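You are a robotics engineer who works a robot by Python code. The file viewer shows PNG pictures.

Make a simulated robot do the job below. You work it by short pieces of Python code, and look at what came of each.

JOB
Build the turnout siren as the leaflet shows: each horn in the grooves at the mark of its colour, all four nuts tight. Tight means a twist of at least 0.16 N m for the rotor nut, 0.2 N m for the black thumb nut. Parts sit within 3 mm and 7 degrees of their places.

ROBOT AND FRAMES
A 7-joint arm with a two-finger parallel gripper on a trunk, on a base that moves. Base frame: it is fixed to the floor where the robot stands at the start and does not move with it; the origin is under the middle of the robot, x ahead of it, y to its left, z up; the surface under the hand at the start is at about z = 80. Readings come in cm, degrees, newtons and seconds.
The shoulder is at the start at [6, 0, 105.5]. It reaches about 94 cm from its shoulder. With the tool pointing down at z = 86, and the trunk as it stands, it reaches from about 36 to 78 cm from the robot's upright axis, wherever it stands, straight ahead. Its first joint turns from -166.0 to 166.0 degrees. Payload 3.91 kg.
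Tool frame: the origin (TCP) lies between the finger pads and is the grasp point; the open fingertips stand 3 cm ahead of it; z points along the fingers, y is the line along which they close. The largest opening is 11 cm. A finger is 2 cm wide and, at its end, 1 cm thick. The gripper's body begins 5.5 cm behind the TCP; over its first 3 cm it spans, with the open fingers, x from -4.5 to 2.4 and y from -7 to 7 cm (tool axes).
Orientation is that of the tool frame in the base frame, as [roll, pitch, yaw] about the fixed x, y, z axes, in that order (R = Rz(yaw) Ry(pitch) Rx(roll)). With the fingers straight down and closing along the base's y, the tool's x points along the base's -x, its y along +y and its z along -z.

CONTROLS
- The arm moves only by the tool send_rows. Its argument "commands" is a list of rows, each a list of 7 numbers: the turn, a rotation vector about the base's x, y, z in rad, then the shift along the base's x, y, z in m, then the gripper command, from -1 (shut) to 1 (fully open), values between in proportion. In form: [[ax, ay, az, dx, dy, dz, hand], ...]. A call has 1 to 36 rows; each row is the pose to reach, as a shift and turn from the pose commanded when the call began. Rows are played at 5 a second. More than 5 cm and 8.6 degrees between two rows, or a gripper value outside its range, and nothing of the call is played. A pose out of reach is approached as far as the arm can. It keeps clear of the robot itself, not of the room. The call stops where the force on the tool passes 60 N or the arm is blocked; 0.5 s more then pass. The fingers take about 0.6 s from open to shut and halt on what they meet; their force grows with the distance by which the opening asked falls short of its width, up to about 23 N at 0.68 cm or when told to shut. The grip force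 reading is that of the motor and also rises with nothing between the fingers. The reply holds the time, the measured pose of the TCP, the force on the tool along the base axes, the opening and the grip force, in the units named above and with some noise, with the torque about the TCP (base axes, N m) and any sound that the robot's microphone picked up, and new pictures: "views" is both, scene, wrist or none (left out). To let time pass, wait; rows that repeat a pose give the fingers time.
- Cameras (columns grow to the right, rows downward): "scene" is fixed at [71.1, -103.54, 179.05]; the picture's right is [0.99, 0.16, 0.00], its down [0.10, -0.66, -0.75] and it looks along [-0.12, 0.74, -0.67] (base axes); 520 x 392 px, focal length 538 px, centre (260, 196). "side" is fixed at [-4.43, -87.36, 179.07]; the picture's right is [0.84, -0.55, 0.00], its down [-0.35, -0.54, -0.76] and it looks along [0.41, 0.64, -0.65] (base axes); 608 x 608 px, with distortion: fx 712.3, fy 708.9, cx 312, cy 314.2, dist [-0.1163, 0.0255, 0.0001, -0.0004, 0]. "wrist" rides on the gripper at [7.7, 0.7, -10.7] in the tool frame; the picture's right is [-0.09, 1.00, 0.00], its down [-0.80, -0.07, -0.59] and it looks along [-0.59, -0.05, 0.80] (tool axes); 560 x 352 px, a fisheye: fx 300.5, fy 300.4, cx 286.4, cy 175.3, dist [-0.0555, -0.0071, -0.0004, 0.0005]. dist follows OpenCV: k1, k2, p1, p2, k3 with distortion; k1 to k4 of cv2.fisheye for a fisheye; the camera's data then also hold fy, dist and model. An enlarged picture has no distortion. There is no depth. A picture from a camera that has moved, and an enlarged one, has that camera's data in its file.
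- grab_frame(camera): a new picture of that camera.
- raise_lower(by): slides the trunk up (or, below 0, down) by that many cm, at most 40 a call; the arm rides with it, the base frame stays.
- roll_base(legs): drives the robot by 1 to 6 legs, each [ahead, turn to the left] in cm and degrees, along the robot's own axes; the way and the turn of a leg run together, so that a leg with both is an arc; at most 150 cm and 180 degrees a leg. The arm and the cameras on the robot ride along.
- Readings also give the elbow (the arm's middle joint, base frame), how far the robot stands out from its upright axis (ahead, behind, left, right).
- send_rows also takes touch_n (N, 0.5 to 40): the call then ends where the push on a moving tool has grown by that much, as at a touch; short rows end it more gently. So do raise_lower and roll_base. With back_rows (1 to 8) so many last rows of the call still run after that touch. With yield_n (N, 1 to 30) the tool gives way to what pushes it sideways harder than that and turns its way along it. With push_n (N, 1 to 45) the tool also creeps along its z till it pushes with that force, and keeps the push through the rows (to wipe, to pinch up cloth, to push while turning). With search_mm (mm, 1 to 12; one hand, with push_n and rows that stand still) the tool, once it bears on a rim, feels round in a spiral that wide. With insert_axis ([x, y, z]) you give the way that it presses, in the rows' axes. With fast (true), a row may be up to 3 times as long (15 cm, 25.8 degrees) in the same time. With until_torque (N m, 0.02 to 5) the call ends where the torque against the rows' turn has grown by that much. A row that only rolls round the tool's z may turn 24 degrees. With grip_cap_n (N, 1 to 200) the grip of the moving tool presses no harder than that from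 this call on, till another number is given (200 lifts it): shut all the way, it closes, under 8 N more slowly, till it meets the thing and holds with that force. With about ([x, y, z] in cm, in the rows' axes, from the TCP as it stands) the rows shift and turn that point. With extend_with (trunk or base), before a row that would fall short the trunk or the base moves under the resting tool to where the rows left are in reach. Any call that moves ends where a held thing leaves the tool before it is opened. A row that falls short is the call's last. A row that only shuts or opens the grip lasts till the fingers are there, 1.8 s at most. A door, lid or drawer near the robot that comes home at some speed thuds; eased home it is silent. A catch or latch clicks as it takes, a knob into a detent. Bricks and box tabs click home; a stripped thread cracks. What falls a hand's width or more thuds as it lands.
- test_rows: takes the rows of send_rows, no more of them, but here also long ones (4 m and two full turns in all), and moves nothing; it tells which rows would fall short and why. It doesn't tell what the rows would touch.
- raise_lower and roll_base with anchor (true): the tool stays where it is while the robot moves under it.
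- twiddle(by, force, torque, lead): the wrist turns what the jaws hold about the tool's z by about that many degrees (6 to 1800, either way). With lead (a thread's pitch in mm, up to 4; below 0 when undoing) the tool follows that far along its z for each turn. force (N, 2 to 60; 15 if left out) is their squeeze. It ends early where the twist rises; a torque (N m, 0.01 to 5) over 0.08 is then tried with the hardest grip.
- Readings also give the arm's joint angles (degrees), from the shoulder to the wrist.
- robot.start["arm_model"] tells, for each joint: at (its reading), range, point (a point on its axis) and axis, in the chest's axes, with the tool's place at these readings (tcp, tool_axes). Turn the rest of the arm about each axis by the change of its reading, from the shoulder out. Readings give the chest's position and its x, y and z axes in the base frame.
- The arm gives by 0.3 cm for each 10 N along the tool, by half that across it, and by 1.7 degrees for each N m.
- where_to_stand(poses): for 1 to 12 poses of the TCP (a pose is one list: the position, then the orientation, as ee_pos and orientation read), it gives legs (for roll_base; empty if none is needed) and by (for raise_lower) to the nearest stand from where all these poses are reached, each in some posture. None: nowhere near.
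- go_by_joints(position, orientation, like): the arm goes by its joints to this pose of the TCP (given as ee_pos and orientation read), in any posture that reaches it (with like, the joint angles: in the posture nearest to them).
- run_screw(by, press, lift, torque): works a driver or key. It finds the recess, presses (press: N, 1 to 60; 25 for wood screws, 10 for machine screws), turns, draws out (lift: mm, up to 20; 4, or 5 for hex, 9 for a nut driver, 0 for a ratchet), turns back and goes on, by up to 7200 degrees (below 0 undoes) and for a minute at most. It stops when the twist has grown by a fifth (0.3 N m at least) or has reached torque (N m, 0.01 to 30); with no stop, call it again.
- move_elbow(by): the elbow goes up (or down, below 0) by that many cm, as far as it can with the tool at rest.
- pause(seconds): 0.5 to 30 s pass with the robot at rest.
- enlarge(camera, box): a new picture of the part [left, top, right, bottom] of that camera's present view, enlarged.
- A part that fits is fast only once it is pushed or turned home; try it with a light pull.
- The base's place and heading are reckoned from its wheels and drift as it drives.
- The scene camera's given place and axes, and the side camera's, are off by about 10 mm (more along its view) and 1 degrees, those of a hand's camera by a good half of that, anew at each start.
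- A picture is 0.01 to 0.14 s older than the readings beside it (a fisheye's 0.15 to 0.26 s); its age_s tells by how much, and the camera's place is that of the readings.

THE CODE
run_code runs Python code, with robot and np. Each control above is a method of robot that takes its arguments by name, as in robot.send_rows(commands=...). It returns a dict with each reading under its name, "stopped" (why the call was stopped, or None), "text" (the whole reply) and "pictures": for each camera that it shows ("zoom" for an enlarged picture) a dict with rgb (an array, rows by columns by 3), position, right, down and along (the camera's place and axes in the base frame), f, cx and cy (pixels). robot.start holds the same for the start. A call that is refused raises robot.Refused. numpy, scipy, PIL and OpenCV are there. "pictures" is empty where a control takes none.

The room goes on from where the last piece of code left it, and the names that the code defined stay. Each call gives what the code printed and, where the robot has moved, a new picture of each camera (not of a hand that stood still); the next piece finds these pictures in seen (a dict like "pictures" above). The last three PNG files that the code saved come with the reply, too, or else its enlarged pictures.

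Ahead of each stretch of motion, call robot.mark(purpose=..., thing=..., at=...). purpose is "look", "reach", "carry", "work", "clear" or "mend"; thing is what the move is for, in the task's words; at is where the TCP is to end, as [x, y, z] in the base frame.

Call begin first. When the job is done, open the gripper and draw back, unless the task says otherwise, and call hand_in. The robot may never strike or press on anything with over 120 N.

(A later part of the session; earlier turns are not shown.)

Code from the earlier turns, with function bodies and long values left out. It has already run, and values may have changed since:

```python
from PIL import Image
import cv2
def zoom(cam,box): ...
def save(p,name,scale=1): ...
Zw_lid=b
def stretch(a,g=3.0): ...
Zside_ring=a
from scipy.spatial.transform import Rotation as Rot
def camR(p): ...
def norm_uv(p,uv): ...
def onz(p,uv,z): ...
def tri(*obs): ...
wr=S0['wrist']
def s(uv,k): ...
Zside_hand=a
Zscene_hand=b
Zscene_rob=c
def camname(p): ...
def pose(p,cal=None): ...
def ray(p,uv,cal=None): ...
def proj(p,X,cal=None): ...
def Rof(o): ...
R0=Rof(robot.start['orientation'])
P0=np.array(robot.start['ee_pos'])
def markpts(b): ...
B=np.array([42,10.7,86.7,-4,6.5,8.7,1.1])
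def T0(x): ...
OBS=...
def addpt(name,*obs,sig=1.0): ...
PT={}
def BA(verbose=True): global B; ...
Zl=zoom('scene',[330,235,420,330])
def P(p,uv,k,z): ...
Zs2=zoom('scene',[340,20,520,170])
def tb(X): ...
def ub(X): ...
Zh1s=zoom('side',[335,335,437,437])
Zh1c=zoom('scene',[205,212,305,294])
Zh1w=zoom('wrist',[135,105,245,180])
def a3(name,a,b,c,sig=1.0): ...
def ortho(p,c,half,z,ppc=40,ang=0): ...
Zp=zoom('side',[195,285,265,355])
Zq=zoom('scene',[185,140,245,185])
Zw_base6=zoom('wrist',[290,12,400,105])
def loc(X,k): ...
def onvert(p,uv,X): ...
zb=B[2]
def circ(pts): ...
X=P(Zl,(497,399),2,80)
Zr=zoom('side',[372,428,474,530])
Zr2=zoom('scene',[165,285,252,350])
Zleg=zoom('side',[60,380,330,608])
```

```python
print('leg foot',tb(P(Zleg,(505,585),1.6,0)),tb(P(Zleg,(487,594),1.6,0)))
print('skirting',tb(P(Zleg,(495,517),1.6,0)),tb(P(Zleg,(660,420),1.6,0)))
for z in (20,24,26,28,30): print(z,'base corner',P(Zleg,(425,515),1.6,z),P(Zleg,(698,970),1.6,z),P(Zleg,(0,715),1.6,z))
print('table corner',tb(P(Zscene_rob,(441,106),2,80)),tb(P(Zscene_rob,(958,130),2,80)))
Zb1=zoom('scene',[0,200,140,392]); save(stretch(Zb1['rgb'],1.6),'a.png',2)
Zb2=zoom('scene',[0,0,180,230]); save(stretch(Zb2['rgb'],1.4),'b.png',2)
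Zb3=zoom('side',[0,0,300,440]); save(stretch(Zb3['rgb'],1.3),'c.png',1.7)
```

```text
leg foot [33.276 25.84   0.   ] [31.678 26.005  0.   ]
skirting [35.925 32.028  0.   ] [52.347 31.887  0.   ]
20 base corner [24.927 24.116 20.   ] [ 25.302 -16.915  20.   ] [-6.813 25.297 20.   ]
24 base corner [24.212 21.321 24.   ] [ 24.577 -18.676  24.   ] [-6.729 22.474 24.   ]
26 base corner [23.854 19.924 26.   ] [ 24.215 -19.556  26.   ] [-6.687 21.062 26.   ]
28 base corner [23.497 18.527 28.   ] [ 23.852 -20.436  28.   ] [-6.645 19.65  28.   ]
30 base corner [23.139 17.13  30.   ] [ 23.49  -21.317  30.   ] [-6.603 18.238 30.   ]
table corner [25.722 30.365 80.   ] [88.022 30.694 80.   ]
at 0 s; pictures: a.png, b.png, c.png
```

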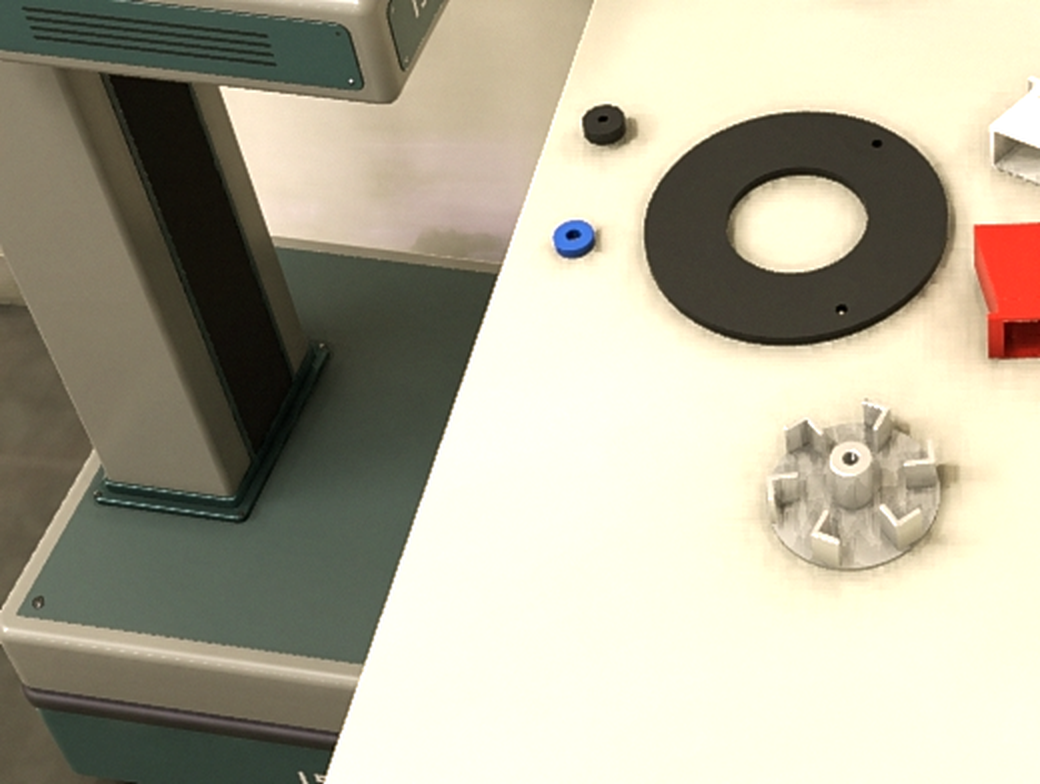

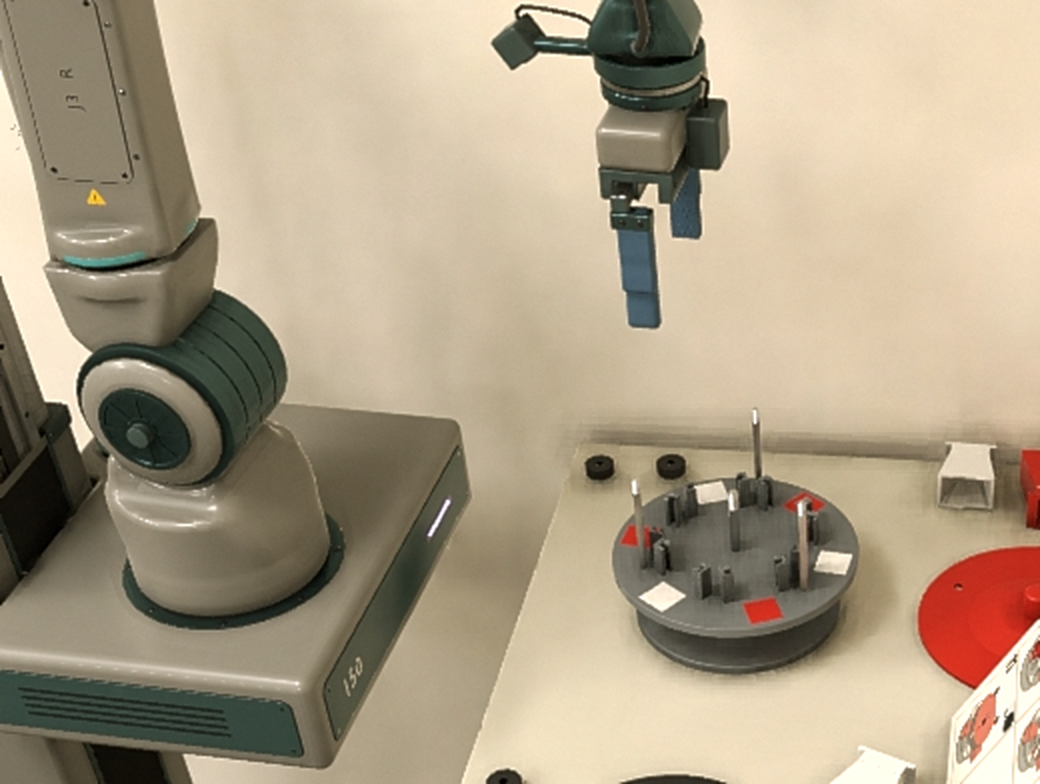

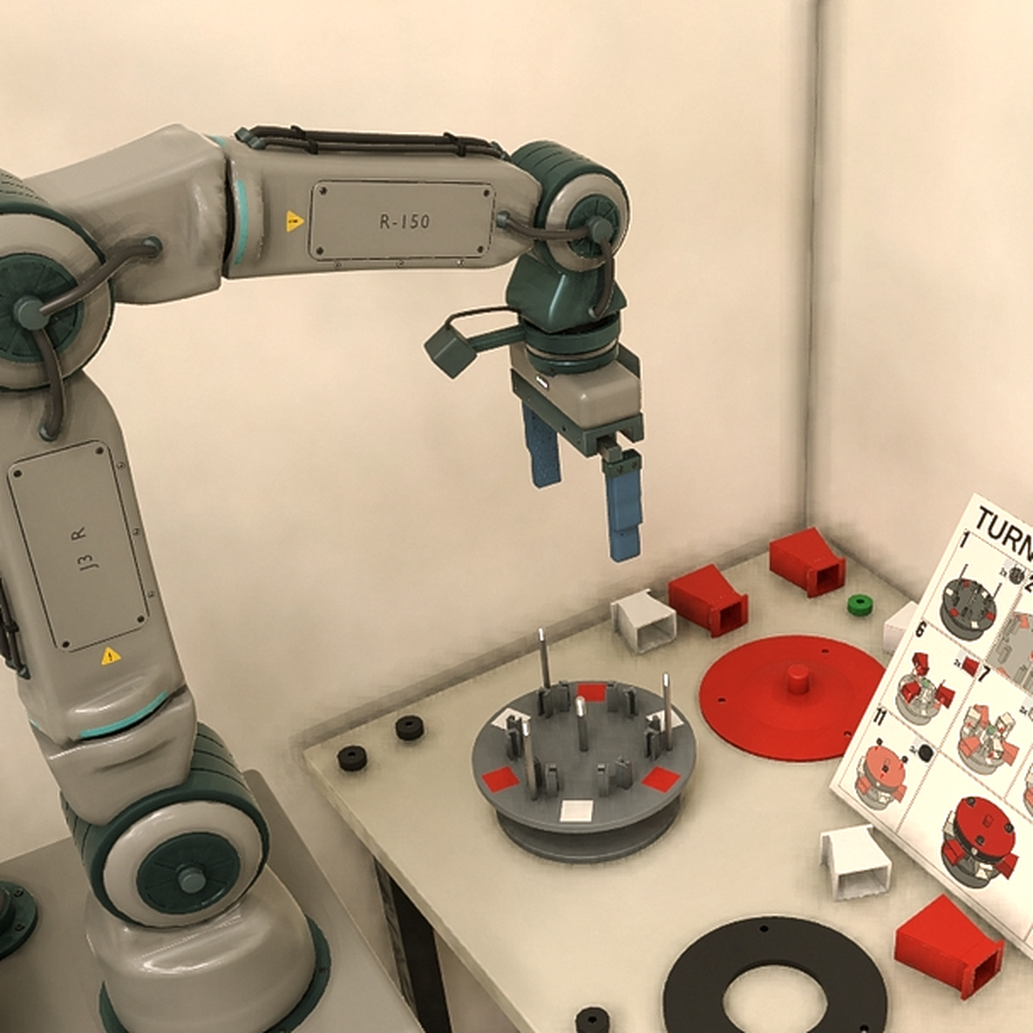

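```python
AM=robot.start['arm_model']; Q0=np.array(AM['at']); AP=np.array(AM['point']); AX=np.array(AM['axis']); AX=AX/np.linalg.norm(AX,axis=1)[:,None]
QR=np.array(AM['range']); TCP0=np.array(AM['tcp']); TAX=np.array(AM['tool_axes']).T
def rod(a,t):
    K=np.array([[0,-a[2],a[1]],[a[2],0,-a[0]],[-a[1],a[0],0]]); return np.eye(3)+np.sin(t)*K+(1-np.cos(t))*K@K
def Rz(d): return rod([0,0,1],np.radians(d))
def fk(q,ch):
    # ch = (x,y,z,heading) of chest ; returns link transforms
    R=Rz(ch[3]); t=np.array(ch[:3],float); L=[(R,t)]
    for i in range(7):
        Ri=rod(AX[i],np.radians(q[i]-Q0[i])); ti=AP[i]-Ri@AP[i]
        t=R@ti+t; R=R@Ri; L.append((R,t))
    return L
def tool_of(L): R,t=L[7]; return R@TCP0+t,R@TAX
def boxpts(lo,hi,st=1.0):
    g=[np.linspace(a,b,max(2,int(np.ceil((b-a)/st))+1)) for a,b in zip(lo,hi)]
    X=np.stack(np.meshgrid(*g,indexing='ij'),-1).reshape(-1,3)
    m=np.zeros(len(X),bool)
    for i in range(3): m|=np.isclose(X[:,i],lo[i])|np.isclose(X[:,i],hi[i])
    return X[m]
def cylpts(c,a,r,h0,h1,st=1.0):
    a=np.array(a,float); u=np.cross(a,[0.3,0.5,0.8]); u/=np.linalg.norm(u); v=np.cross(a,u)
    th=np.linspace(0,2*np.pi,int(2*np.pi*r/st)+4,endpoint=False); hs=np.linspace(h0,h1,int((h1-h0)/st)+2)
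    return np.array([np.array(c)+h*a+r*(np.cos(t)*u+np.sin(t)*v) for h in hs for t in th])
def handpts(w):
    f=[]
    for sg in(1,-1):
        for lo,hi in(((-1,w/2,0.5),(1,w/2+1,3)),((-1.05,w/2,-4.3),(1.05,w/2+1.4,0.5)),((-1.25,w/2,-5.4),(1.25,w/2+1.6,-4.3))):
            f.append(boxpts(lo,hi,0.8)*[1,sg,1])
    return np.vstack(f)
cR=R0.T@pose(wr)[1]; cO=R0.T@(pose(wr)[0]-P0); print('cam in tool',cO,cR)
CAMB=boxpts((-1.3,-1.3,-2.6),(1.3,1.3,0),0.9)@(R0.T@camR(wr)).T+R0.T@(wr['position']-P0)
BODY=np.vstack([boxpts((-2.35,-5.5,-7.2),(2.35,5.5,-5.5)),boxpts((-2.25,-5.4,-10),(2.25,5.4,-7.2)),boxpts((-4.5,-1.8,-10.3),(-2.3,1.8,-6.6)),cylpts((0,0,0),(0,0,1),3.4,-13.5,-10.2),CAMB,boxpts((3,0,-12.8),(7.5,1.2,-11.8))])
def frame_pts(o,ex,ey,pts): ez=np.cross(ex,ey); return o+pts@np.array([ex,ey,ez])
LP={}
ex6=np.cross(AX[5],[0,0,1.0])
LP[6]=np.vstack([frame_pts(AP[5],ex6,AX[5],boxpts((-3.2,-3.2,-7),(3.2,3.2,-3.3)))])
LP[5]=np.vstack([cylpts(AP[5],AX[5],3.5,-4.5,4.5),cylpts(AP[5],AX[5],1.0,-5.8,5.8),frame_pts(AP[5],AX[4],AX[5],boxpts((-24,-3.7,-3.9),(-4,3.7,4.4)))])
LP[4]=np.vstack([frame_pts(AP[4],AX[4],AX[3],boxpts((-8,-4.3,-5),(0,4.3,4.5),1.5)),cylpts(AP[3],AX[3],6,-6.8,6.8,1.5)])
LP[3]=frame_pts(AP[2],AX[2],AX[3],boxpts((0,-5,-5),(24,5,5.5),2))
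def cloud(q,ch,w,links=(3,4,5,6),fingers=True):
    L=fk(q,ch); p,R=tool_of(L)
    out=[LP[i]@L[i][0].T+L[i][1] for i in links]+[BODY@R.T+p]
    if fingers: out.append(handpts(w)@R.T+p)
    return out
def overlay(p,X,k=1.6,col=(0,255,0),img=None,r=1):
    im=np.array(Image.fromarray(p['rgb']).resize((int(p['rgb'].shape[1]*k),int(p['rgb'].shape[0]*k)),Image.LANCZOS)) if img is None else img
    for u in (proj(p,X)+0.5)*k-0.5:
        if np.all(np.abs(u)<5000): cv2.circle(im,(int(round(u[0])),int(round(u[1]))),r,col,-1)
    return im
C=np.vstack(cloud(Q0,(0,-0.05+0.1,105.43,0),11))
save(overlay(Zside_hand,C),'a.png'); save(overlay(Zscene_hand,C,2),'b.png')
Zg=zoom('scene',[305,265,395,362]); g=Zg['rgb'].astype(float); save(np.clip((g-50)*2.2,0,255).astype(np.uint8),'c.png',2)
```

```text
cam in tool [  8.298   0.174 -10.923] [[-0.093 -0.809 -0.58 ]
 [ 0.996 -0.078 -0.051]
 [-0.004 -0.582  0.813]]
at 0 s; pictures: a.png, b.png, c.png
```

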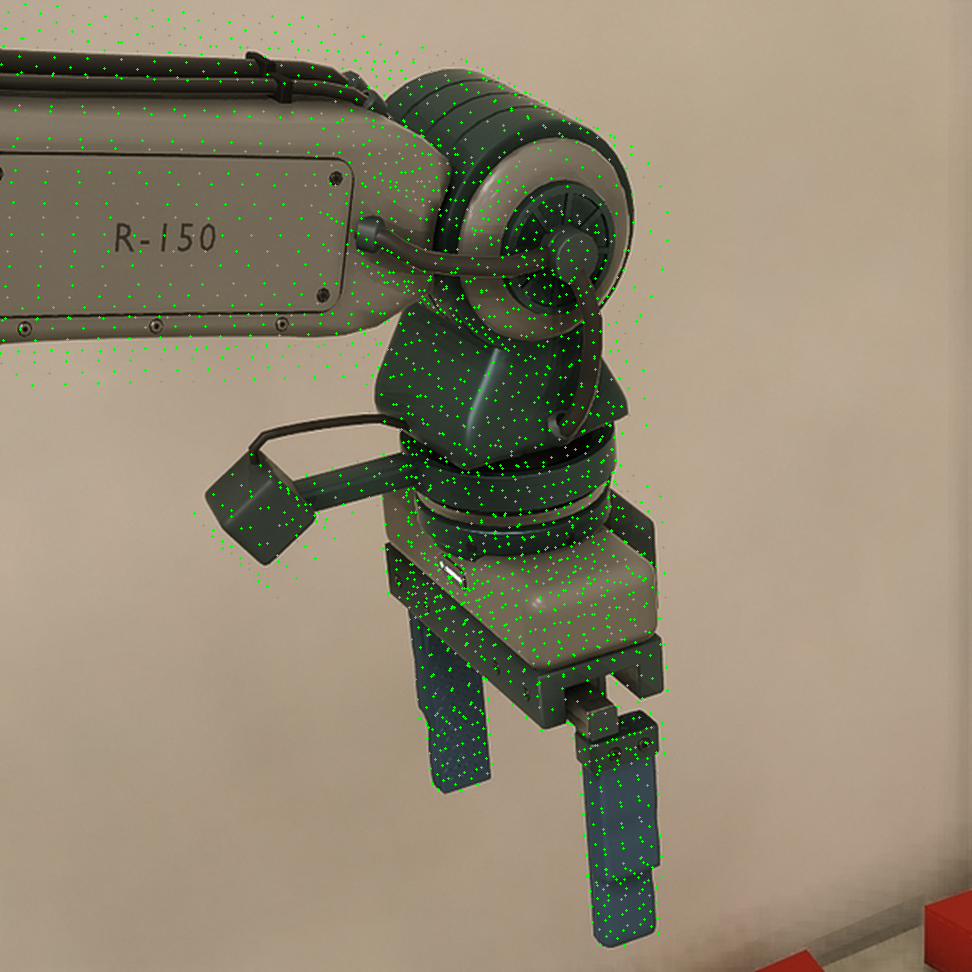

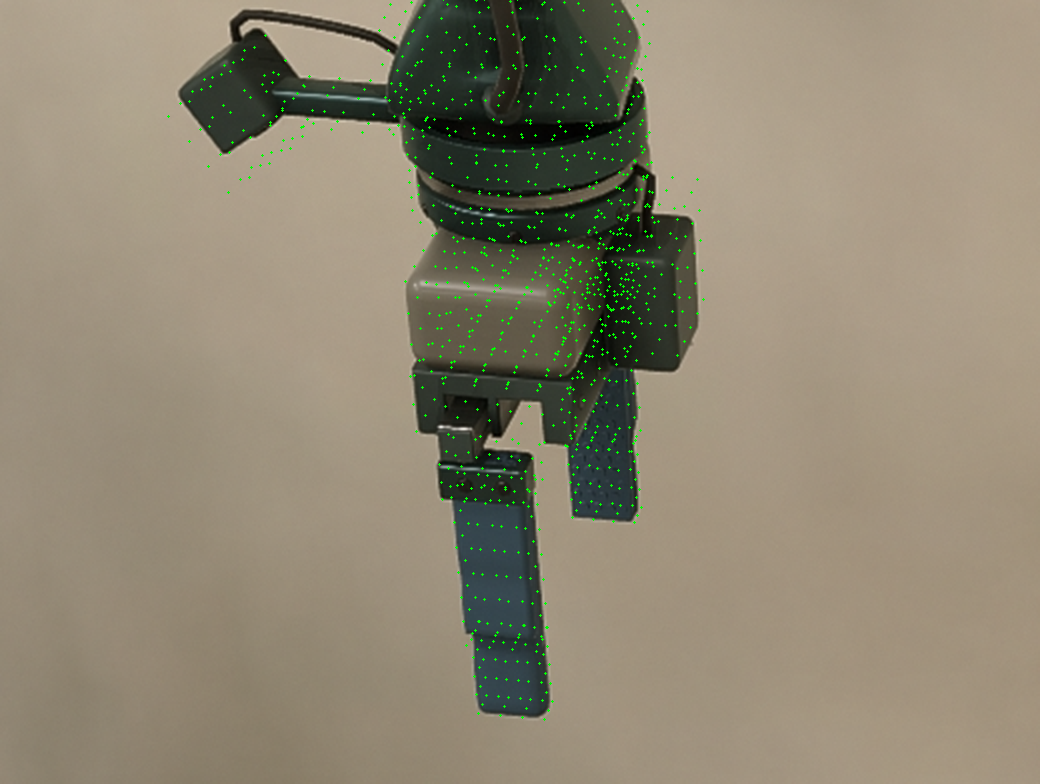

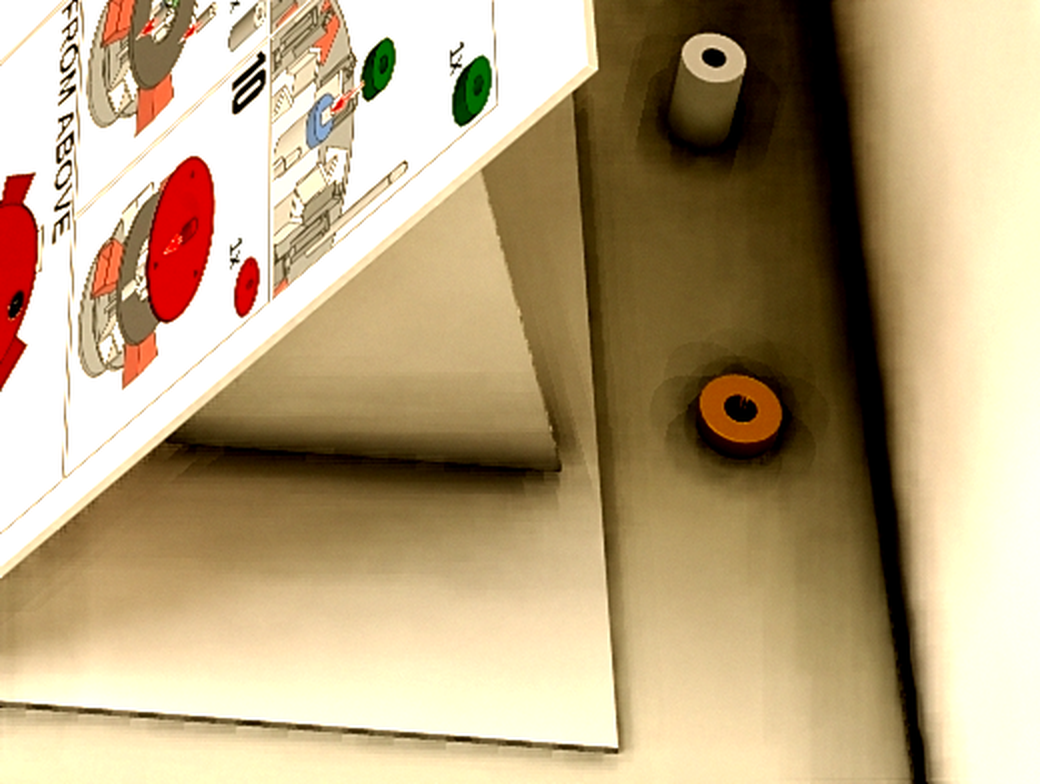

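```python
CAMB=boxpts((-1.15,-1.15,-3.0),(1.15,1.15,-0.6),0.9)@(R0.T@camR(wr)).T+R0.T@(wr['position']-P0)
BODY=np.vstack([boxpts((-2.35,-5.5,-7.2),(2.35,5.5,-5.5)),boxpts((-2.25,-5.4,-10),(2.25,5.4,-7.2)),boxpts((-4.5,-1.8,-10.0),(-2.3,1.8,-6.4)),cylpts((0,0,0),(0,0,1),3.4,-13.5,-10.2),CAMB,boxpts((3,0,-13),(7.5,1.2,-12))])
LP[6]=frame_pts(AP[5],ex6,AX[5],boxpts((-3.0,-3.0,-7),(3.0,3.0,-3.3)))
LP[5]=np.vstack([cylpts(AP[5],AX[5],3.1,-4.3,4.3),cylpts(AP[5],AX[5],1.0,-5.6,5.6),frame_pts(AP[5],AX[4],AX[5],boxpts((-24,-3.3,-3.3),(-4,3.3,3.7)))])
Zc1=zoom('side',[240,205,342,307]); Zc2=zoom('side',[305,200,407,302]); save(np.hstack([Zc1['rgb'],Zc2['rgb']]),'a.png',1.5)
Zc3=zoom('scene',[268,120,355,185]); Zc4=zoom('scene',[305,125,392,215]); save(np.hstack([Zc3['rgb'],Zc4['rgb']]),'b.png',1.8)
Zn=zoom('wrist',[0,60,140,330]); save(Zn,'c.png',1.6)
# room corner line
o1,d1=ray(Zb3,s((820,60),1.7)); o2,d2=ray(Zs2,s((345,80),2))
t=np.linalg.solve(np.array([d1[:2],-d2[:2]]).T,o2[:2]-o1[:2]); print('room corner',tb(o1+t[0]*d1))
o1,d1=ray(Zb3,s((806,480),1.7)); o2,d2=ray(Zs2,s((275,480),2))
t=np.linalg.solve(np.array([d1[:2],-d2[:2]]).T,o2[:2]-o1[:2]); print('room corner',tb(o1+t[0]*d1))
```

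```text
room corner [ 88.055  31.518 131.012]
room corner [88.231 32.266 85.915]
at 0 s; pictures: a.png, b.png, c.png
```

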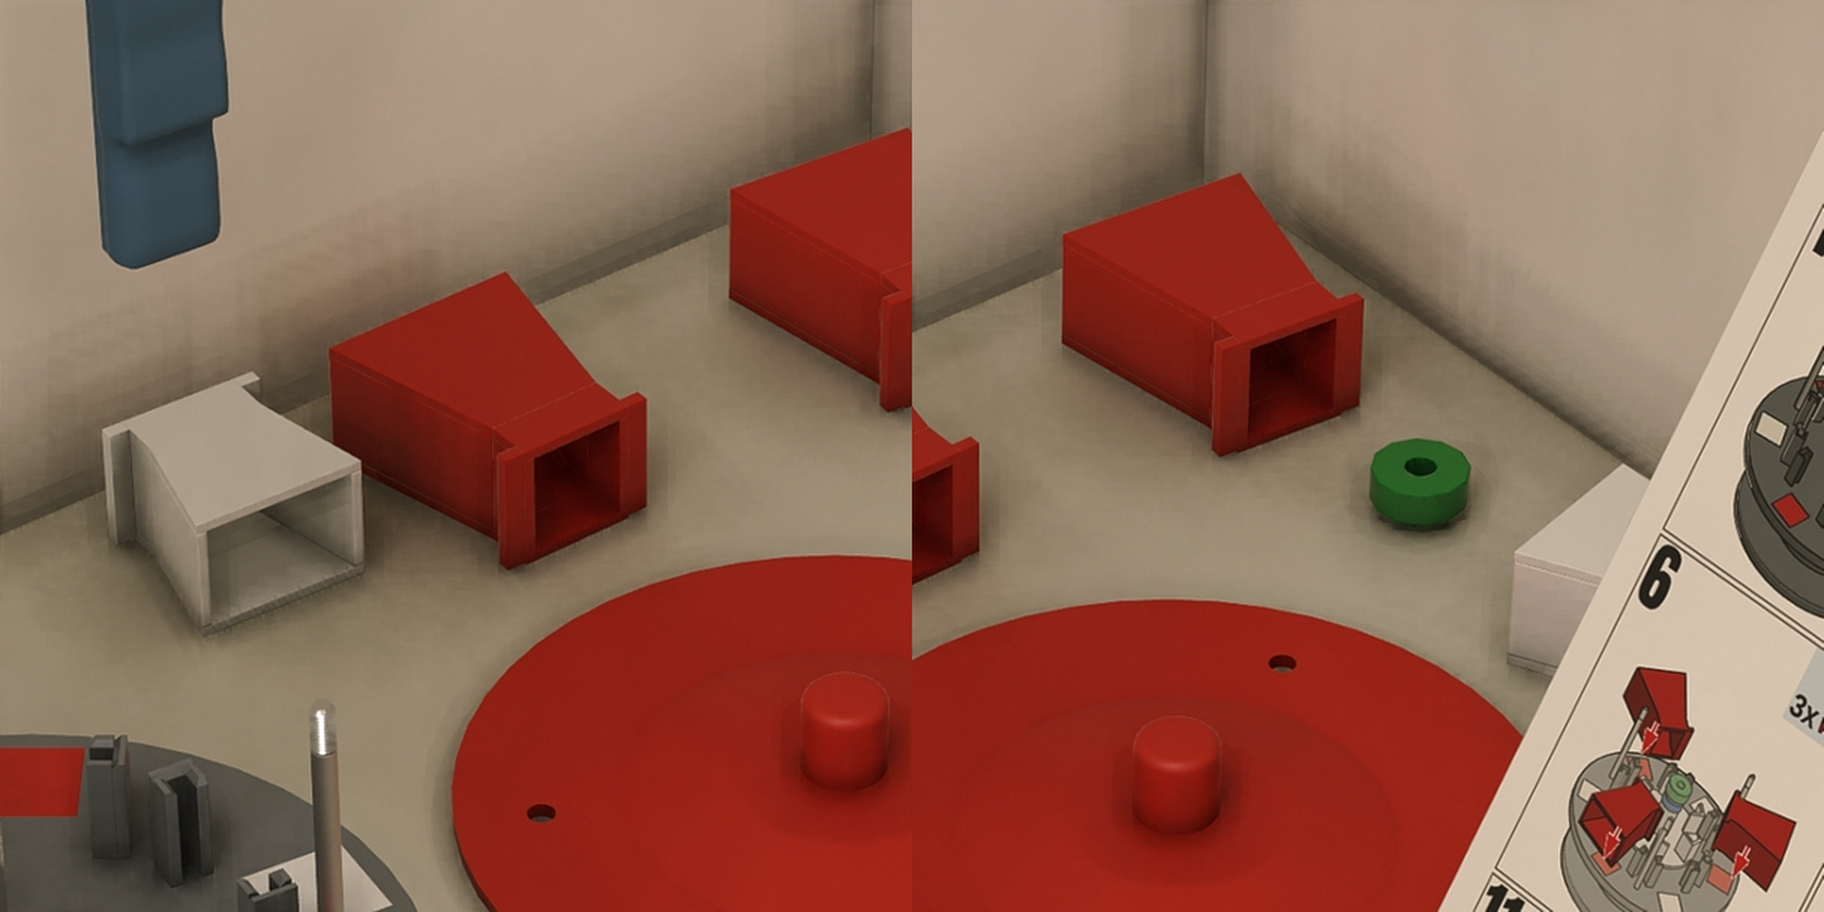

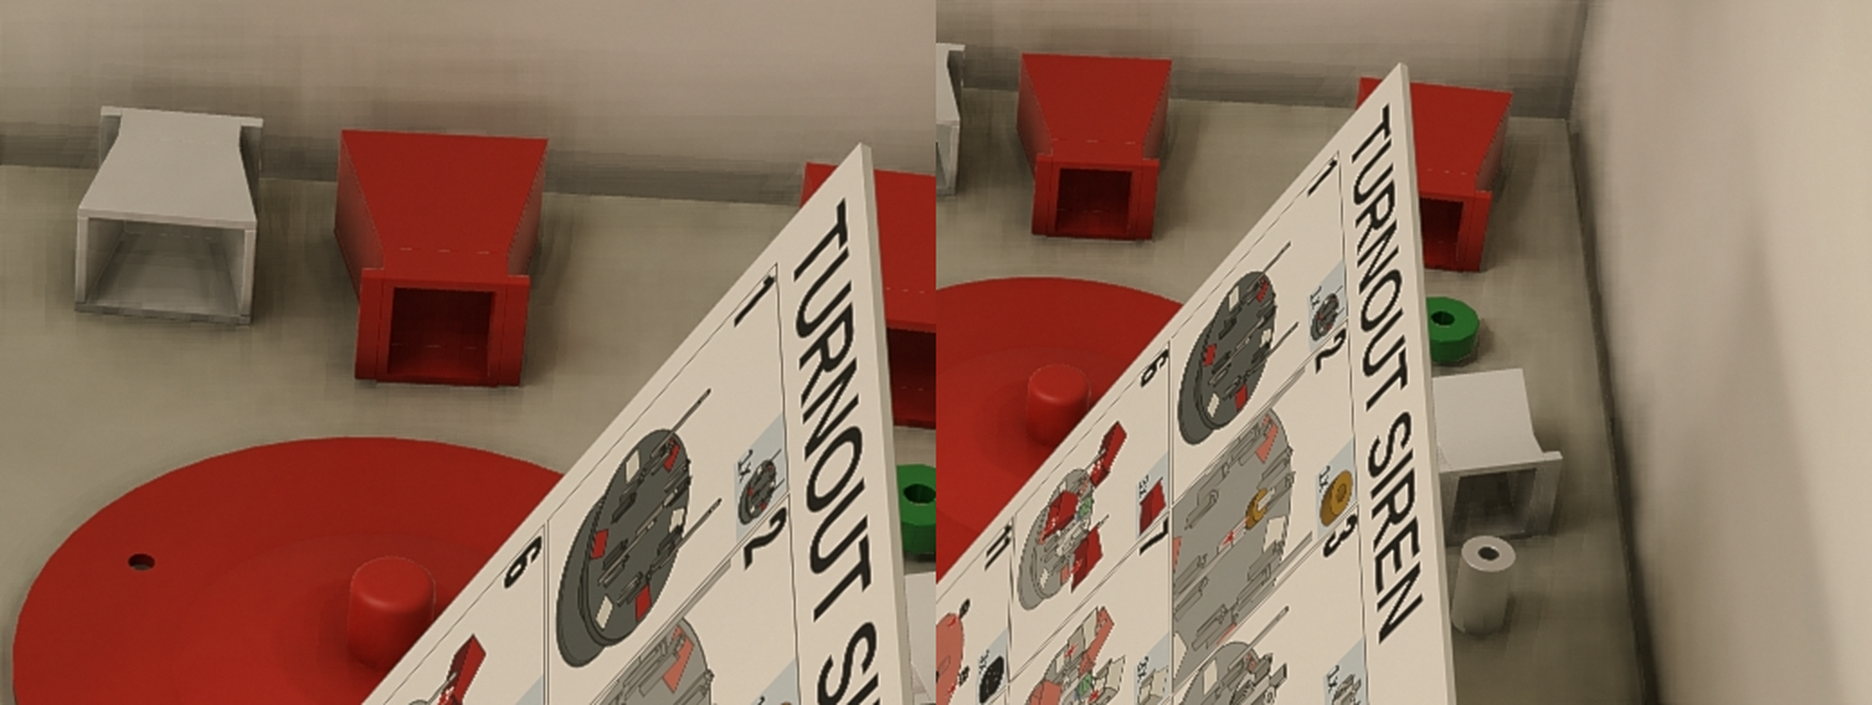

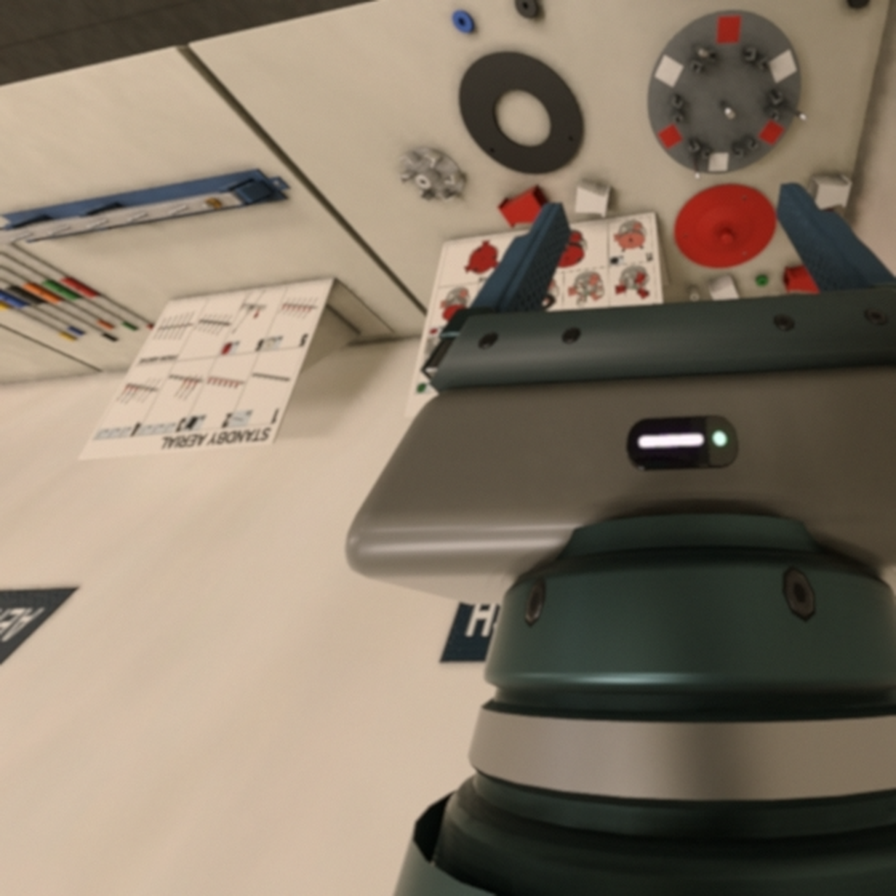

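```python
def c1(u): return (Zc1,s(u,1.5))
def c2(u): return (Zc2,s((u[0]-912,u[1]),1.5))
def c3(u): return (Zc3,s(u,1.8))
def c4(u): return (Zc4,s((u[0]-936,u[1]),1.8))
addpt('W2mt1',c1((198,527)),c3((78,208)));addpt('W2mt2',c1((361,461)),c3((257,221)));addpt('W2ft1',c1((102,429)),c3((101,106)));addpt('W2ft2',c1((252,372)),c3((263,118)))
addpt('R2mt1',c1((330,349)),c3((341,129)));addpt('R2mt2',c1((506,272)),c3((548,140)));addpt('R2ft1',c1((508,457)),c3((361,276)));addpt('R2ft2',c1((646,399)),c3((530,284)))
addpt('R3mt1',c2((1063,235)),c3((806,163)));addpt('R3mt2',c2((1240,173)),c4((1512,93)));addpt('R3ft2',c2((1364,299)),c4((1491,199)))
addpt('green',c2((1420,466)),c4((1441,318)),(Zw_lid,s((506,753),2)))
addpt('lh1',c1((541,813)),c3((141,562)),(Zw_lid,s((430,396),2)));addpt('lh2',c2((1282,663)),(Zw_lid,s((432,634),2)))
addpt('knob',c2((1177,741)),c3((392,579)),sig=2)
addpt('sl3',c4((1489,553)),(Zw_lid,s((219,818),2)))
addpt('W3mt2',c2((1623,463)),c4((1522,369)))
BA(False)
for n in sorted(PT):
    if n[:2] in('W2','R2','R3','W3','lh','gr','kn','sl','nu','bl','ro','st','h1','h2'): print(n,PT[n],tb(PT[n]))
print('R3ft1',tb(onz(*c2((1222,349)),83.6)),'W3mt1',tb(onz(*c2((1514,552)),83.6)),'W3ft2',tb(onz(*c4((1562,458)),83.6)),'lh3',tb(P(Zw_lid,(180,557),2,PT['lh1'][2])))
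print('neighbour leaflet',tb(P(Zn,(333,278),1.6,80.5)),tb(P(Zn,(171,299),1.6,80.5)),tb(P(Zn,(273,443),1.6,106)))
print('neighbour jig',tb(P(Zn,(288,180),1.6,80)),tb(P(Zn,(290,198),1.6,80)),tb(P(Zn,(235,190),1.6,85)))
print('gap',tb(P(Zn,(178,47),1.6,80)),tb(P(Zn,(189,44),1.6,80)))
print('column',P(Zb1,(245,520),2,21),P(Zb1,(328,346),2,21),P(Zb1,(93,502),2,21),'base rear',P(Zb1,(3,620),2,21))
```

```text
R2ft1 [65.228 25.91  83.95 ] [67.024 20.829 83.95 ]
R2ft2 [69.791 26.463 83.725] [71.616 21.03  83.725]
R2mt1 [64.035 32.833 83.786] [66.365 27.824 83.786]
R2mt2 [69.83  33.379 83.734] [72.185 27.923 83.734]
R3ft2 [82.095 26.437 83.717] [83.881 20.06  83.717]
R3mt1 [77.041 33.432 83.728] [79.378 27.423 83.728]
R3mt2 [82.815 33.304 83.752] [85.126 26.853 83.752]
W2ft1 [57.232 32.901 83.802] [59.588 28.413 83.802]
W2ft2 [61.809 33.079 83.753] [64.165 28.239 83.753]
W2mt1 [57.207 27.9   83.781] [59.179 23.429 83.781]
W2mt2 [62.152 28.124 83.753] [64.126 23.273 83.753]
W3mt2 [83.285 16.589 83.719] [84.313 10.15  83.719]
blue [ 31.07  -20.996  81.001] [ 29.368 -23.318  81.001]
green [80.588 21.655 81.659] [82.012 15.409 81.659]
h1 [ 47.046 -11.006  80.95 ] [ 46.063 -14.583  80.95 ]
h2 [ 47.762 -24.047  80.951] [ 45.776 -27.64   80.951]
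knob [67.158 13.48  83.52 ] [67.994  8.288 83.52 ]
lh1 [60.399 16.757 80.595] [61.506 12.074 80.595]
lh2 [73.375 17.7   80.635] [74.517 12.018 80.635]
nut1 [ 30.185 -12.122  81.666] [ 29.166 -14.402  81.666]
nut2 [32.986 28.868 81.67 ] [35.103 26.252 81.67 ]
nut3 [26.652 27.713 81.663] [28.7   25.587 81.663]
rotor [ 50.994 -35.777  83.604] [ 48.099 -39.583  83.604]
sl3 [82.292  7.141 83.133] [82.597  0.806 83.133]
stA [36.082  8.082 94.882] [36.596  5.29  94.882]
stB [43.163 18.942 94.882] [44.489 15.575 94.882]
stC [49.115  7.42  94.882] [49.539  3.63  94.882]
R3ft1 [79.482 20.684 83.6  ] W3mt1 [79.63   9.064 83.6  ] W3ft2 [85.353  5.458 83.6  ] lh3 [67.989  0.756 80.595]
neighbour leaflet [ 66.326 -74.929  80.5  ] [  65.842 -115.839   80.5  ] [ 81.883 -75.748 106.   ]
neighbour jig [ 45.011 -65.43   80.   ] [ 48.119 -68.099  80.   ] [ 43.859 -68.287  85.   ]
gap [ 25.49  -63.191  80.   ] [ 25.449 -61.367  80.   ]
column [-10.872  -5.68   21.   ] [-11.272  12.941  21.   ] [-24.218  -5.946  21.   ] base rear [-26.034 -17.631  21.   ]
at 0 s; pictures: none, as the robot has not moved
```

```python
from scipy.optimize import minimize
WALLX=88.45; WALLY=32.0
def sd_box(X,lo,hi):
    c=(np.array(lo)+hi)/2;h=(np.array(hi)-lo)/2; d=np.abs(X-c)-h
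    return np.linalg.norm(np.maximum(d,0),axis=1)+np.minimum(d.max(1),0)
LA=np.array([61.4,80.6]);LB=np.array([76.45,106.4]);LU=(LB-LA)/np.linalg.norm(LB-LA);LN=np.array([LU[1],-LU[0]]);LL=np.linalg.norm(LB-LA)
def sd_leaf(X,dx=0,y0=-45.95,y1=-4.7):
    v=X[:,[0,2]]-LA-[dx,0]; Y=np.c_[v@LU,X[:,1],v@LN]; return sd_box(Y,(-0.5,y0,0),(LL,y1,0.45))
GA=np.array([79.6,80.2]);GU=np.array([76.1-79.6,92.3-80.2]);GU/=np.linalg.norm(GU);GN=np.array([GU[1],-GU[0]])
def sd_gus(X,y):
    v=X[:,[0,2]]; d=np.maximum((v-GA)@GN,-((v-LA)@LN)); dy=np.abs(X[:,1]-y)-0.25
    return np.hypot(np.maximum(d,0),np.maximum(dy,0))+np.minimum(np.maximum(d,dy),0)
def sd_cyl(X,c,r,z0,z1):
    d=np.hypot(X[:,0]-c[0],X[:,1]-c[1])-r; dz=np.abs(X[:,2]-(z0+z1)/2)-(z1-z0)/2
    return np.hypot(np.maximum(d,0),np.maximum(dz,0))+np.minimum(np.maximum(d,dz),0)
def envs(X,table=True):
    D={'wall':WALLX-X[:,0],'lwall':WALLY-X[:,1],'leaf':sd_leaf(X),'gusR':sd_gus(X,-37.7),'gusL':sd_gus(X,-12.9),'leaf2':sd_leaf(X,5,-116,-75),'jig':sd_box(X,(41,-140,80),(50,-65,87))}
    if table: D['table']=sd_box(X,(25.6,-200,77),(88.5,31,80.2))
    return D
def clear(q,ch,w,extra=None):
    C=cloud(q,ch,w); out={}
    for nm,X in zip(['upper','elbow','fore','j7','body','fing'],C):
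        D=envs(X,table=nm!='fing')
        if extra: D.update(extra(X,nm))
        for k,v in D.items(): out[nm+'-'+k]=v.min()
    return out
def worst(d,n=4): return [(k,round(float(v),2)) for k,v in sorted(d.items(),key=lambda kv:kv[1])[:n]]
def jac(q,ch):
    L=fk(q,ch); p,R=tool_of(L); J=np.zeros((6,7))
    for i in range(7):
        a=L[i][0]@AX[i]; o=L[i][0]@AP[i]+L[i][1]; J[:3,i]=np.cross(a,p-o); J[3:,i]=a*20
    return p,R,J
def ik(p,R,q,ch,it=60):
    q=np.array(q,float)
    for _ in range(it):
        p1,R1,J=jac(q,ch); e=np.r_[p-p1,20*Rot.from_matrix(R@R1.T).as_rotvec()]
        n=np.linalg.norm(e)
        if n<1e-3: break
        if n>8: e*=8/n
        q=np.clip(q+np.degrees(J.T@np.linalg.solve(J@J.T+0.5*np.eye(6),e)),QR[:,0],QR[:,1])
    return q,n
def Rtool(az,pitch,roll=0,camup=True):
    # tool leans by pitch from straight down toward heading az; camera on the upper side if camup
    z=np.array([np.sin(np.radians(pitch))*np.cos(np.radians(az)),np.sin(np.radians(pitch))*np.sin(np.radians(az)),-np.cos(np.radians(pitch))])
    y=np.array([np.sin(np.radians(az)),-np.cos(np.radians(az)),0])*(1 if camup else -1)
    x=np.cross(y,z); R=np.array([x,y,z]).T
    return R@rod([0,0,1],np.radians(roll))
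print(Rtool(90,60))
LANE={'yellow':np.array([84.42,-35.85,80.55]),'sl2':np.array([84.25,-25.4,82.2]),'sl1':np.array([84.37,-19.2,82.2])}
# hand-only clearance map
def handclear(G,R,w,zt=2.0):
    p=G-zt*R[:,2]; X=np.vstack([BODY,cylpts((0,0,0),(0,0,1),3.6,-20.5,-13.5),cylpts((0,0,-20.5),(0,0,1),4.6,-2.5,2.5)])@R.T+p
    D={k:v.min() for k,v in envs(X).items()}; D.update({'f'+k:v.min() for k,v in envs(handpts(w)@R.T+p,False).items()}); return D
for n,G in LANE.items():
    for side in(1,-1):
        if n=='yellow' and side<0: continue
        print(n,'pointing',side)
        for pitch in (20,30,40,50,60,68):
            print(pitch,[round(min(handclear(G,Rtool(side*(90-b),pitch),3.2).values()),1) for b in (0,10,15,20,25,30,40,50,60)])
```

```text
[[ 0.     1.     0.   ]
 [ 0.5   -0.     0.866]
 [ 0.866  0.    -0.5  ]]
yellow pointing 1
20 [np.float64(-1.5), np.float64(-1.3), np.float64(-1.2), np.float64(-1.0), np.float64(-0.8), np.float64(-0.6), np.float64(-0.5), np.float64(-0.9), np.float64(-1.0)]
30 [np.float64(-1.5), np.float64(-1.1), np.float64(-0.8), np.float64(-0.6), np.float64(-0.2), np.float64(-0.2), np.float64(-0.2), np.float64(-0.2), np.float64(-0.2)]
40 [np.float64(-1.5), np.float64(-0.9), np.float64(-0.5), np.float64(-0.1), np.float64(-0.1), np.float64(-0.1), np.float64(-0.2), np.float64(-0.2), np.float64(-0.2)]
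50 [np.float64(-1.5), np.float64(-0.7), np.float64(-0.2), np.float64(0.2), np.float64(-0.0), np.float64(-0.1), np.float64(-0.2), np.float64(-0.2), np.float64(-0.2)]
60 [np.float64(-1.5), np.float64(-0.5), np.float64(0.1), np.float64(0.7), np.float64(0.4), np.float64(-0.2), np.float64(-0.2), np.float64(-0.2), np.float64(-0.2)]
68 [np.float64(-1.5), np.float64(-0.7), np.float64(-0.7), np.float64(-0.7), np.float64(-0.7), np.float64(-0.7), np.float64(-0.7), np.float64(-0.7), np.float64(-0.7)]
sl2 pointing 1
20 [np.float64(-1.3), np.float64(-1.2), np.float64(-1.0), np.float64(-0.8), np.float64(-0.6), np.float64(-0.4), np.float64(-0.4), np.float64(-0.7), np.float64(-0.9)]
30 [np.float64(-1.3), np.float64(-0.9), np.float64(-0.7), np.float64(-0.4), np.float64(-0.2), np.float64(-0.2), np.float64(-0.2), np.float64(-0.2), np.float64(-0.2)]
40 [np.float64(-1.3), np.float64(-0.7), np.float64(-0.3), np.float64(0.1), np.float64(-0.2), np.float64(-0.2), np.float64(-0.2), np.float64(-0.2), np.float64(-0.2)]
50 [np.float64(-1.3), np.float64(-0.5), np.float64(-0.0), np.float64(0.0), np.float64(-0.2), np.float64(-0.2), np.float64(-0.2), np.float64(-0.2), np.float64(-0.2)]
60 [np.float64(-1.3), np.float64(-0.3), np.float64(0.3), np.float64(-0.2), np.float64(-0.2), np.float64(-0.2), np.float64(-0.2), np.float64(-0.2), np.float64(-0.2)]
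68 [np.float64(-1.3), np.float64(-0.2), np.float64(-0.1), np.float64(-0.2), np.float64(-0.2), np.float64(-0.2), np.float64(-0.2), np.float64(-0.2), np.float64(-0.2)]
sl2 pointing -1
20 [np.float64(-1.3), np.float64(-1.2), np.float64(-1.0), np.float64(-0.8), np.float64(-0.6), np.float64(-0.4), np.float64(-0.2), np.float64(-0.2), np.float64(-0.2)]
30 [np.float64(-1.3), np.float64(-0.9), np.float64(-0.7), np.float64(-0.4), np.float64(-0.2), np.float64(-0.2), np.float64(-0.2), np.float64(-0.2), np.float64(-0.2)]
40 [np.float64(-1.3), np.float64(-0.7), np.float64(-0.3), np.float64(0.1), np.float64(-0.2), np.float64(-0.2), np.float64(-0.2), np.float64(-0.2), np.float64(-0.2)]
50 [np.float64(-1.3), np.float64(-0.5), np.float64(-0.0), np.float64(-0.2), np.float64(-0.2), np.float64(-0.2), np.float64(-0.2), np.float64(-0.2), np.float64(-0.2)]
60 [np.float64(-1.3), np.float64(-0.3), np.float64(0.3), np.float64(-0.2), np.float64(-0.2), np.float64(-0.2), np.float64(-0.2), np.float64(-0.2), np.float64(-0.2)]
68 [np.float64(-1.3), np.float64(-0.2), np.float64(-0.1), np.float64(-0.2), np.float64(-0.2), np.float64(-0.2), np.float64(-0.2), np.float64(-0.2), np.float64(-0.2)]
sl1 pointing 1
20 [np.float64(-1.4), np.float64(-1.3), np.float64(-1.1), np.float64(-1.0), np.float64(-0.8), np.float64(-0.5), np.float64(-0.5), np.float64(-0.8), np.float64(-1.0)]
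30 [np.float64(-1.4), np.float64(-1.0), np.float64(-0.8), np.float64(-0.5), np.float64(-0.2), np.float64(-0.2), np.float64(-0.2), np.float64(-0.2), np.float64(-0.2)]
40 [np.float64(-1.4), np.float64(-0.8), np.float64(-0.5), np.float64(-0.1), np.float64(-0.2), np.float64(-0.2), np.float64(-0.2), np.float64(-0.2), np.float64(-0.2)]
50 [np.float64(-1.4), np.float64(-0.6), np.float64(-0.1), np.float64(-0.1), np.float64(-0.2), np.float64(-0.2), np.float64(-0.2), np.float64(-0.2), np.float64(-0.2)]
60 [np.float64(-1.4), np.float64(-0.4), np.float64(-0.2), np.float64(-0.2), np.float64(-0.2), np.float64(-0.2), np.float64(-0.2), np.float64(-0.2), np.float64(-0.2)]
68 [np.float64(-1.4), np.float64(-0.3), np.float64(-0.2), np.float64(-0.2), np.float64(-0.2), np.float64(-0.2), np.float64(-0.2), np.float64(-0.2), np.float64(-0.2)]
sl1 pointing -1
20 [np.float64(-1.4), np.float64(-1.3), np.float64(-1.1), np.float64(-1.0), np.float64(-0.8), np.float64(-0.5), np.float64(-0.2), np.float64(-0.2), np.float64(-0.3)]
30 [np.float64(-1.4), np.float64(-1.0), np.float64(-0.8), np.float64(-0.5), np.float64(-0.2), np.float64(-0.2), np.float64(-0.2), np.float64(-0.2), np.float64(-0.2)]
40 [np.float64(-1.4), np.float64(-0.8), np.float64(-0.5), np.float64(-0.2), np.float64(-0.2), np.float64(-0.2), np.float64(-0.2), np.float64(-0.2), np.float64(-0.2)]
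50 [np.float64(-1.4), np.float64(-0.6), np.float64(-0.2), np.float64(-0.2), np.float64(-0.2), np.float64(-0.2), np.float64(-0.2), np.float64(-0.2), np.float64(-0.2)]
60 [np.float64(-1.4), np.float64(-0.4), np.float64(-0.2), np.float64(-0.2), np.float64(-0.2), np.float64(-0.2), np.float64(-0.2), np.float64(-0.2), np.float64(-0.2)]
68 [np.float64(-1.4), np.float64(-0.3), np.float64(-0.2), np.float64(-0.2), np.float64(-0.2), np.float64(-0.2), np.float64(-0.2), np.float64(-0.2), np.float64(-0.2)]
at 0 s; pictures: none, as the robot has not moved
```

```python
def swivel_set(p,R,ch,seed,steps=range(-8,9),dq=6):
    q0,e=ik(p,R,seed,ch,200); out=[]
    if e>0.05: return out
    for sg in(1,-1):
        q=q0.copy(); prev=None
        for k in range(max(steps)+1):
            if sg==1 or k>0: out.append(q.copy())
            J=jac(q,ch)[2]; nv=np.linalg.svd(J)[2][-1]
            if prev is None: nv=nv*np.sign(nv[2])*sg
            elif nv@prev<0: nv=-nv
            prev=nv; q,e=ik(p,R,q+dq*nv,ch)
            if e>0.05: break
    return out
def best(p,R,ch,w,seed,**k):
    S=swivel_set(p,R,ch,seed,**k)
    if not S: return None
    cs=[clear(q,ch,w) for q in S]; arm=[min(v for kk,v in c.items() if kk[:4] in('uppe','elbo','fore')) for c in cs]; i=int(np.argmax(arm))
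    return S[i],cs[i],arm[i],arm[0]
for sx in (18,22,26,30,33):
  for camup in (True,False):
    ch=(sx,-27,116.4,0)
    R=Rtool(90,0,camup=camup); p=np.array([82.2,-25.4,83.6])
    b=best(p,R,ch,8,[0,30,0,100,0,50,90 if camup else -90])
    print(sx,camup,None if b is None else (b[0].round(0),worst(b[1],3),round(b[2],2),round(b[3],2)))
```

```text
18 True (array([-3., 62., -3., 84.,  4., 34., 89.]), [('fore-leaf', 0.02), ('fing-wall', 0.65), ('body-wall', 0.75)], np.float64(0.02), np.float64(0.02))
18 False (array([ -3.,  62.,  -3.,  84.,   4.,  34., -91.]), [('fore-leaf', 0.03), ('fing-wall', 0.65), ('body-wall', 0.75)], np.float64(0.03), np.float64(0.03))
22 True (array([-3., 58., -2., 93.,  4., 28., 88.]), [('fore-leaf', 0.48), ('fing-wall', 0.65), ('body-wall', 0.75)], np.float64(0.48), np.float64(0.47))
22 False (array([ -3.,  58.,  -2.,  93.,   4.,  28., -92.]), [('fore-leaf', 0.5), ('fing-wall', 0.65), ('body-wall', 0.75)], np.float64(0.5), np.float64(0.49))
26 True (array([ -3.,  55.,  -2., 102.,   4.,  23.,  88.]), [('fing-wall', 0.65), ('body-wall', 0.75), ('fore-leaf', 0.77)], np.float64(0.77), np.float64(0.76))
26 False (array([ -3.,  55.,  -2., 102.,   4.,  23., -92.]), [('fing-wall', 0.65), ('body-wall', 0.75), ('fore-leaf', 0.78)], np.float64(0.78), np.float64(0.78))
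30 True (array([ -3.,  53.,  -2., 111.,   4.,  17.,  88.]), [('fing-wall', 0.65), ('body-wall', 0.75), ('fore-leaf', 1.23)], np.float64(1.23), np.float64(1.22))
30 False (array([ -3.,  53.,  -2., 111.,   4.,  17., -92.]), [('fing-wall', 0.65), ('body-wall', 0.75), ('fore-leaf', 1.24)], np.float64(1.24), np.float64(1.23))
33 True (array([ -3.,  51.,  -1., 116.,   4.,  13.,  88.]), [('fing-wall', 0.65), ('body-wall', 0.75), ('fore-leaf', 1.6)], np.float64(1.6), np.float64(1.59))
33 False (array([ -3.,  51.,  -1., 116.,   4.,  13., -92.]), [('fing-wall', 0.65), ('body-wall', 0.75), ('fore-leaf', 1.61)], np.float64(1.61), np.float64(1.6))
at 0 s; pictures: none, as the robot has not moved
```

```python
HB=np.vstack([BODY,cylpts((0,0,0),(0,0,1),3.6,-20.5,-13.5)])
def ypose(G,az,pitch,d,ztip,roll=0):
    R=Rtool(az,pitch,roll); tip=np.array([G[0],G[1],ztip])-d*R[:,1]*np.sign(R[0,1])
    return tip-R@np.array([-1,0,3.0]),R
def hclear(p,R,w):
    D={k:v.min() for k,v in envs(HB@R.T+p).items()}; D.update({'f'+k:v.min() for k,v in envs(handpts(w)@R.T+p,False).items()}); return D
res=[]
for pitch in (35,40,45,50,55,60,63):
    for b in (5,10,14,18,22,26,30):
        for d in (0,0.3,0.6,0.9,1.2):
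            w=2.24+2*d+0.8
            p,R=ypose(LANE['yellow'],90-b,pitch,d,80.2); D=hclear(p,R,w); res.append((min(D.values()),pitch,b,d,worst(D,3)))
res.sort(key=lambda r:-r[0])
for r in res[:14]: print(r)
```

```text
(np.float64(1.1489878628924615), 63, 22, 0, [('table', 1.15), ('wall', 1.2), ('fgusR', 1.23)])
(np.float64(1.0605827796593132), 60, 22, 0, [('wall', 1.06), ('gusR', 1.11), ('fgusR', 1.31)])
(np.float64(0.929077985359271), 63, 26, 0, [('gusR', 0.93), ('fgusR', 1.03), ('table', 1.15)])
(np.float64(0.8834638697734741), 63, 18, 0.3, [('fgusR', 0.88), ('wall', 0.95), ('table', 1.15)])
(np.float64(0.8416434719906078), 60, 18, 0.3, [('wall', 0.84), ('fgusR', 0.94), ('fwall', 1.32)])
(np.float64(0.7658836549056753), 60, 22, 0.3, [('fgusR', 0.77), ('gusR', 1.0), ('fwall', 1.32)])
(np.float64(0.6770909610695642), 63, 22, 0.3, [('fgusR', 0.68), ('table', 1.15), ('gusR', 1.34)])
(np.float64(0.6695723919891066), 63, 18, 0, [('wall', 0.67), ('table', 1.15), ('fwall', 1.35)])
(np.float64(0.6423569854361517), 55, 18, 0.3, [('wall', 0.64), ('gusR', 0.9), ('fgusR', 1.05)])
(np.float64(0.5996957184638987), 60, 26, 0, [('gusR', 0.6), ('fgusR', 1.08), ('fwall', 1.33)])
(np.float64(0.5664742337299717), 60, 14, 0.6, [('fgusR', 0.57), ('wall', 0.65), ('fwall', 1.34)])
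(np.float64(0.5563265171020646), 60, 18, 0, [('wall', 0.56), ('fwall', 1.32), ('fgusR', 1.51)])
(np.float64(0.5150475335421881), 55, 22, 0, [('gusR', 0.52), ('wall', 0.82), ('fwall', 1.26)])
(np.float64(0.5053150085474094), 63, 14, 0.6, [('fgusR', 0.51), ('wall', 0.74), ('table', 1.15)])
at 0 s; pictures: none, as the robot has not moved
```

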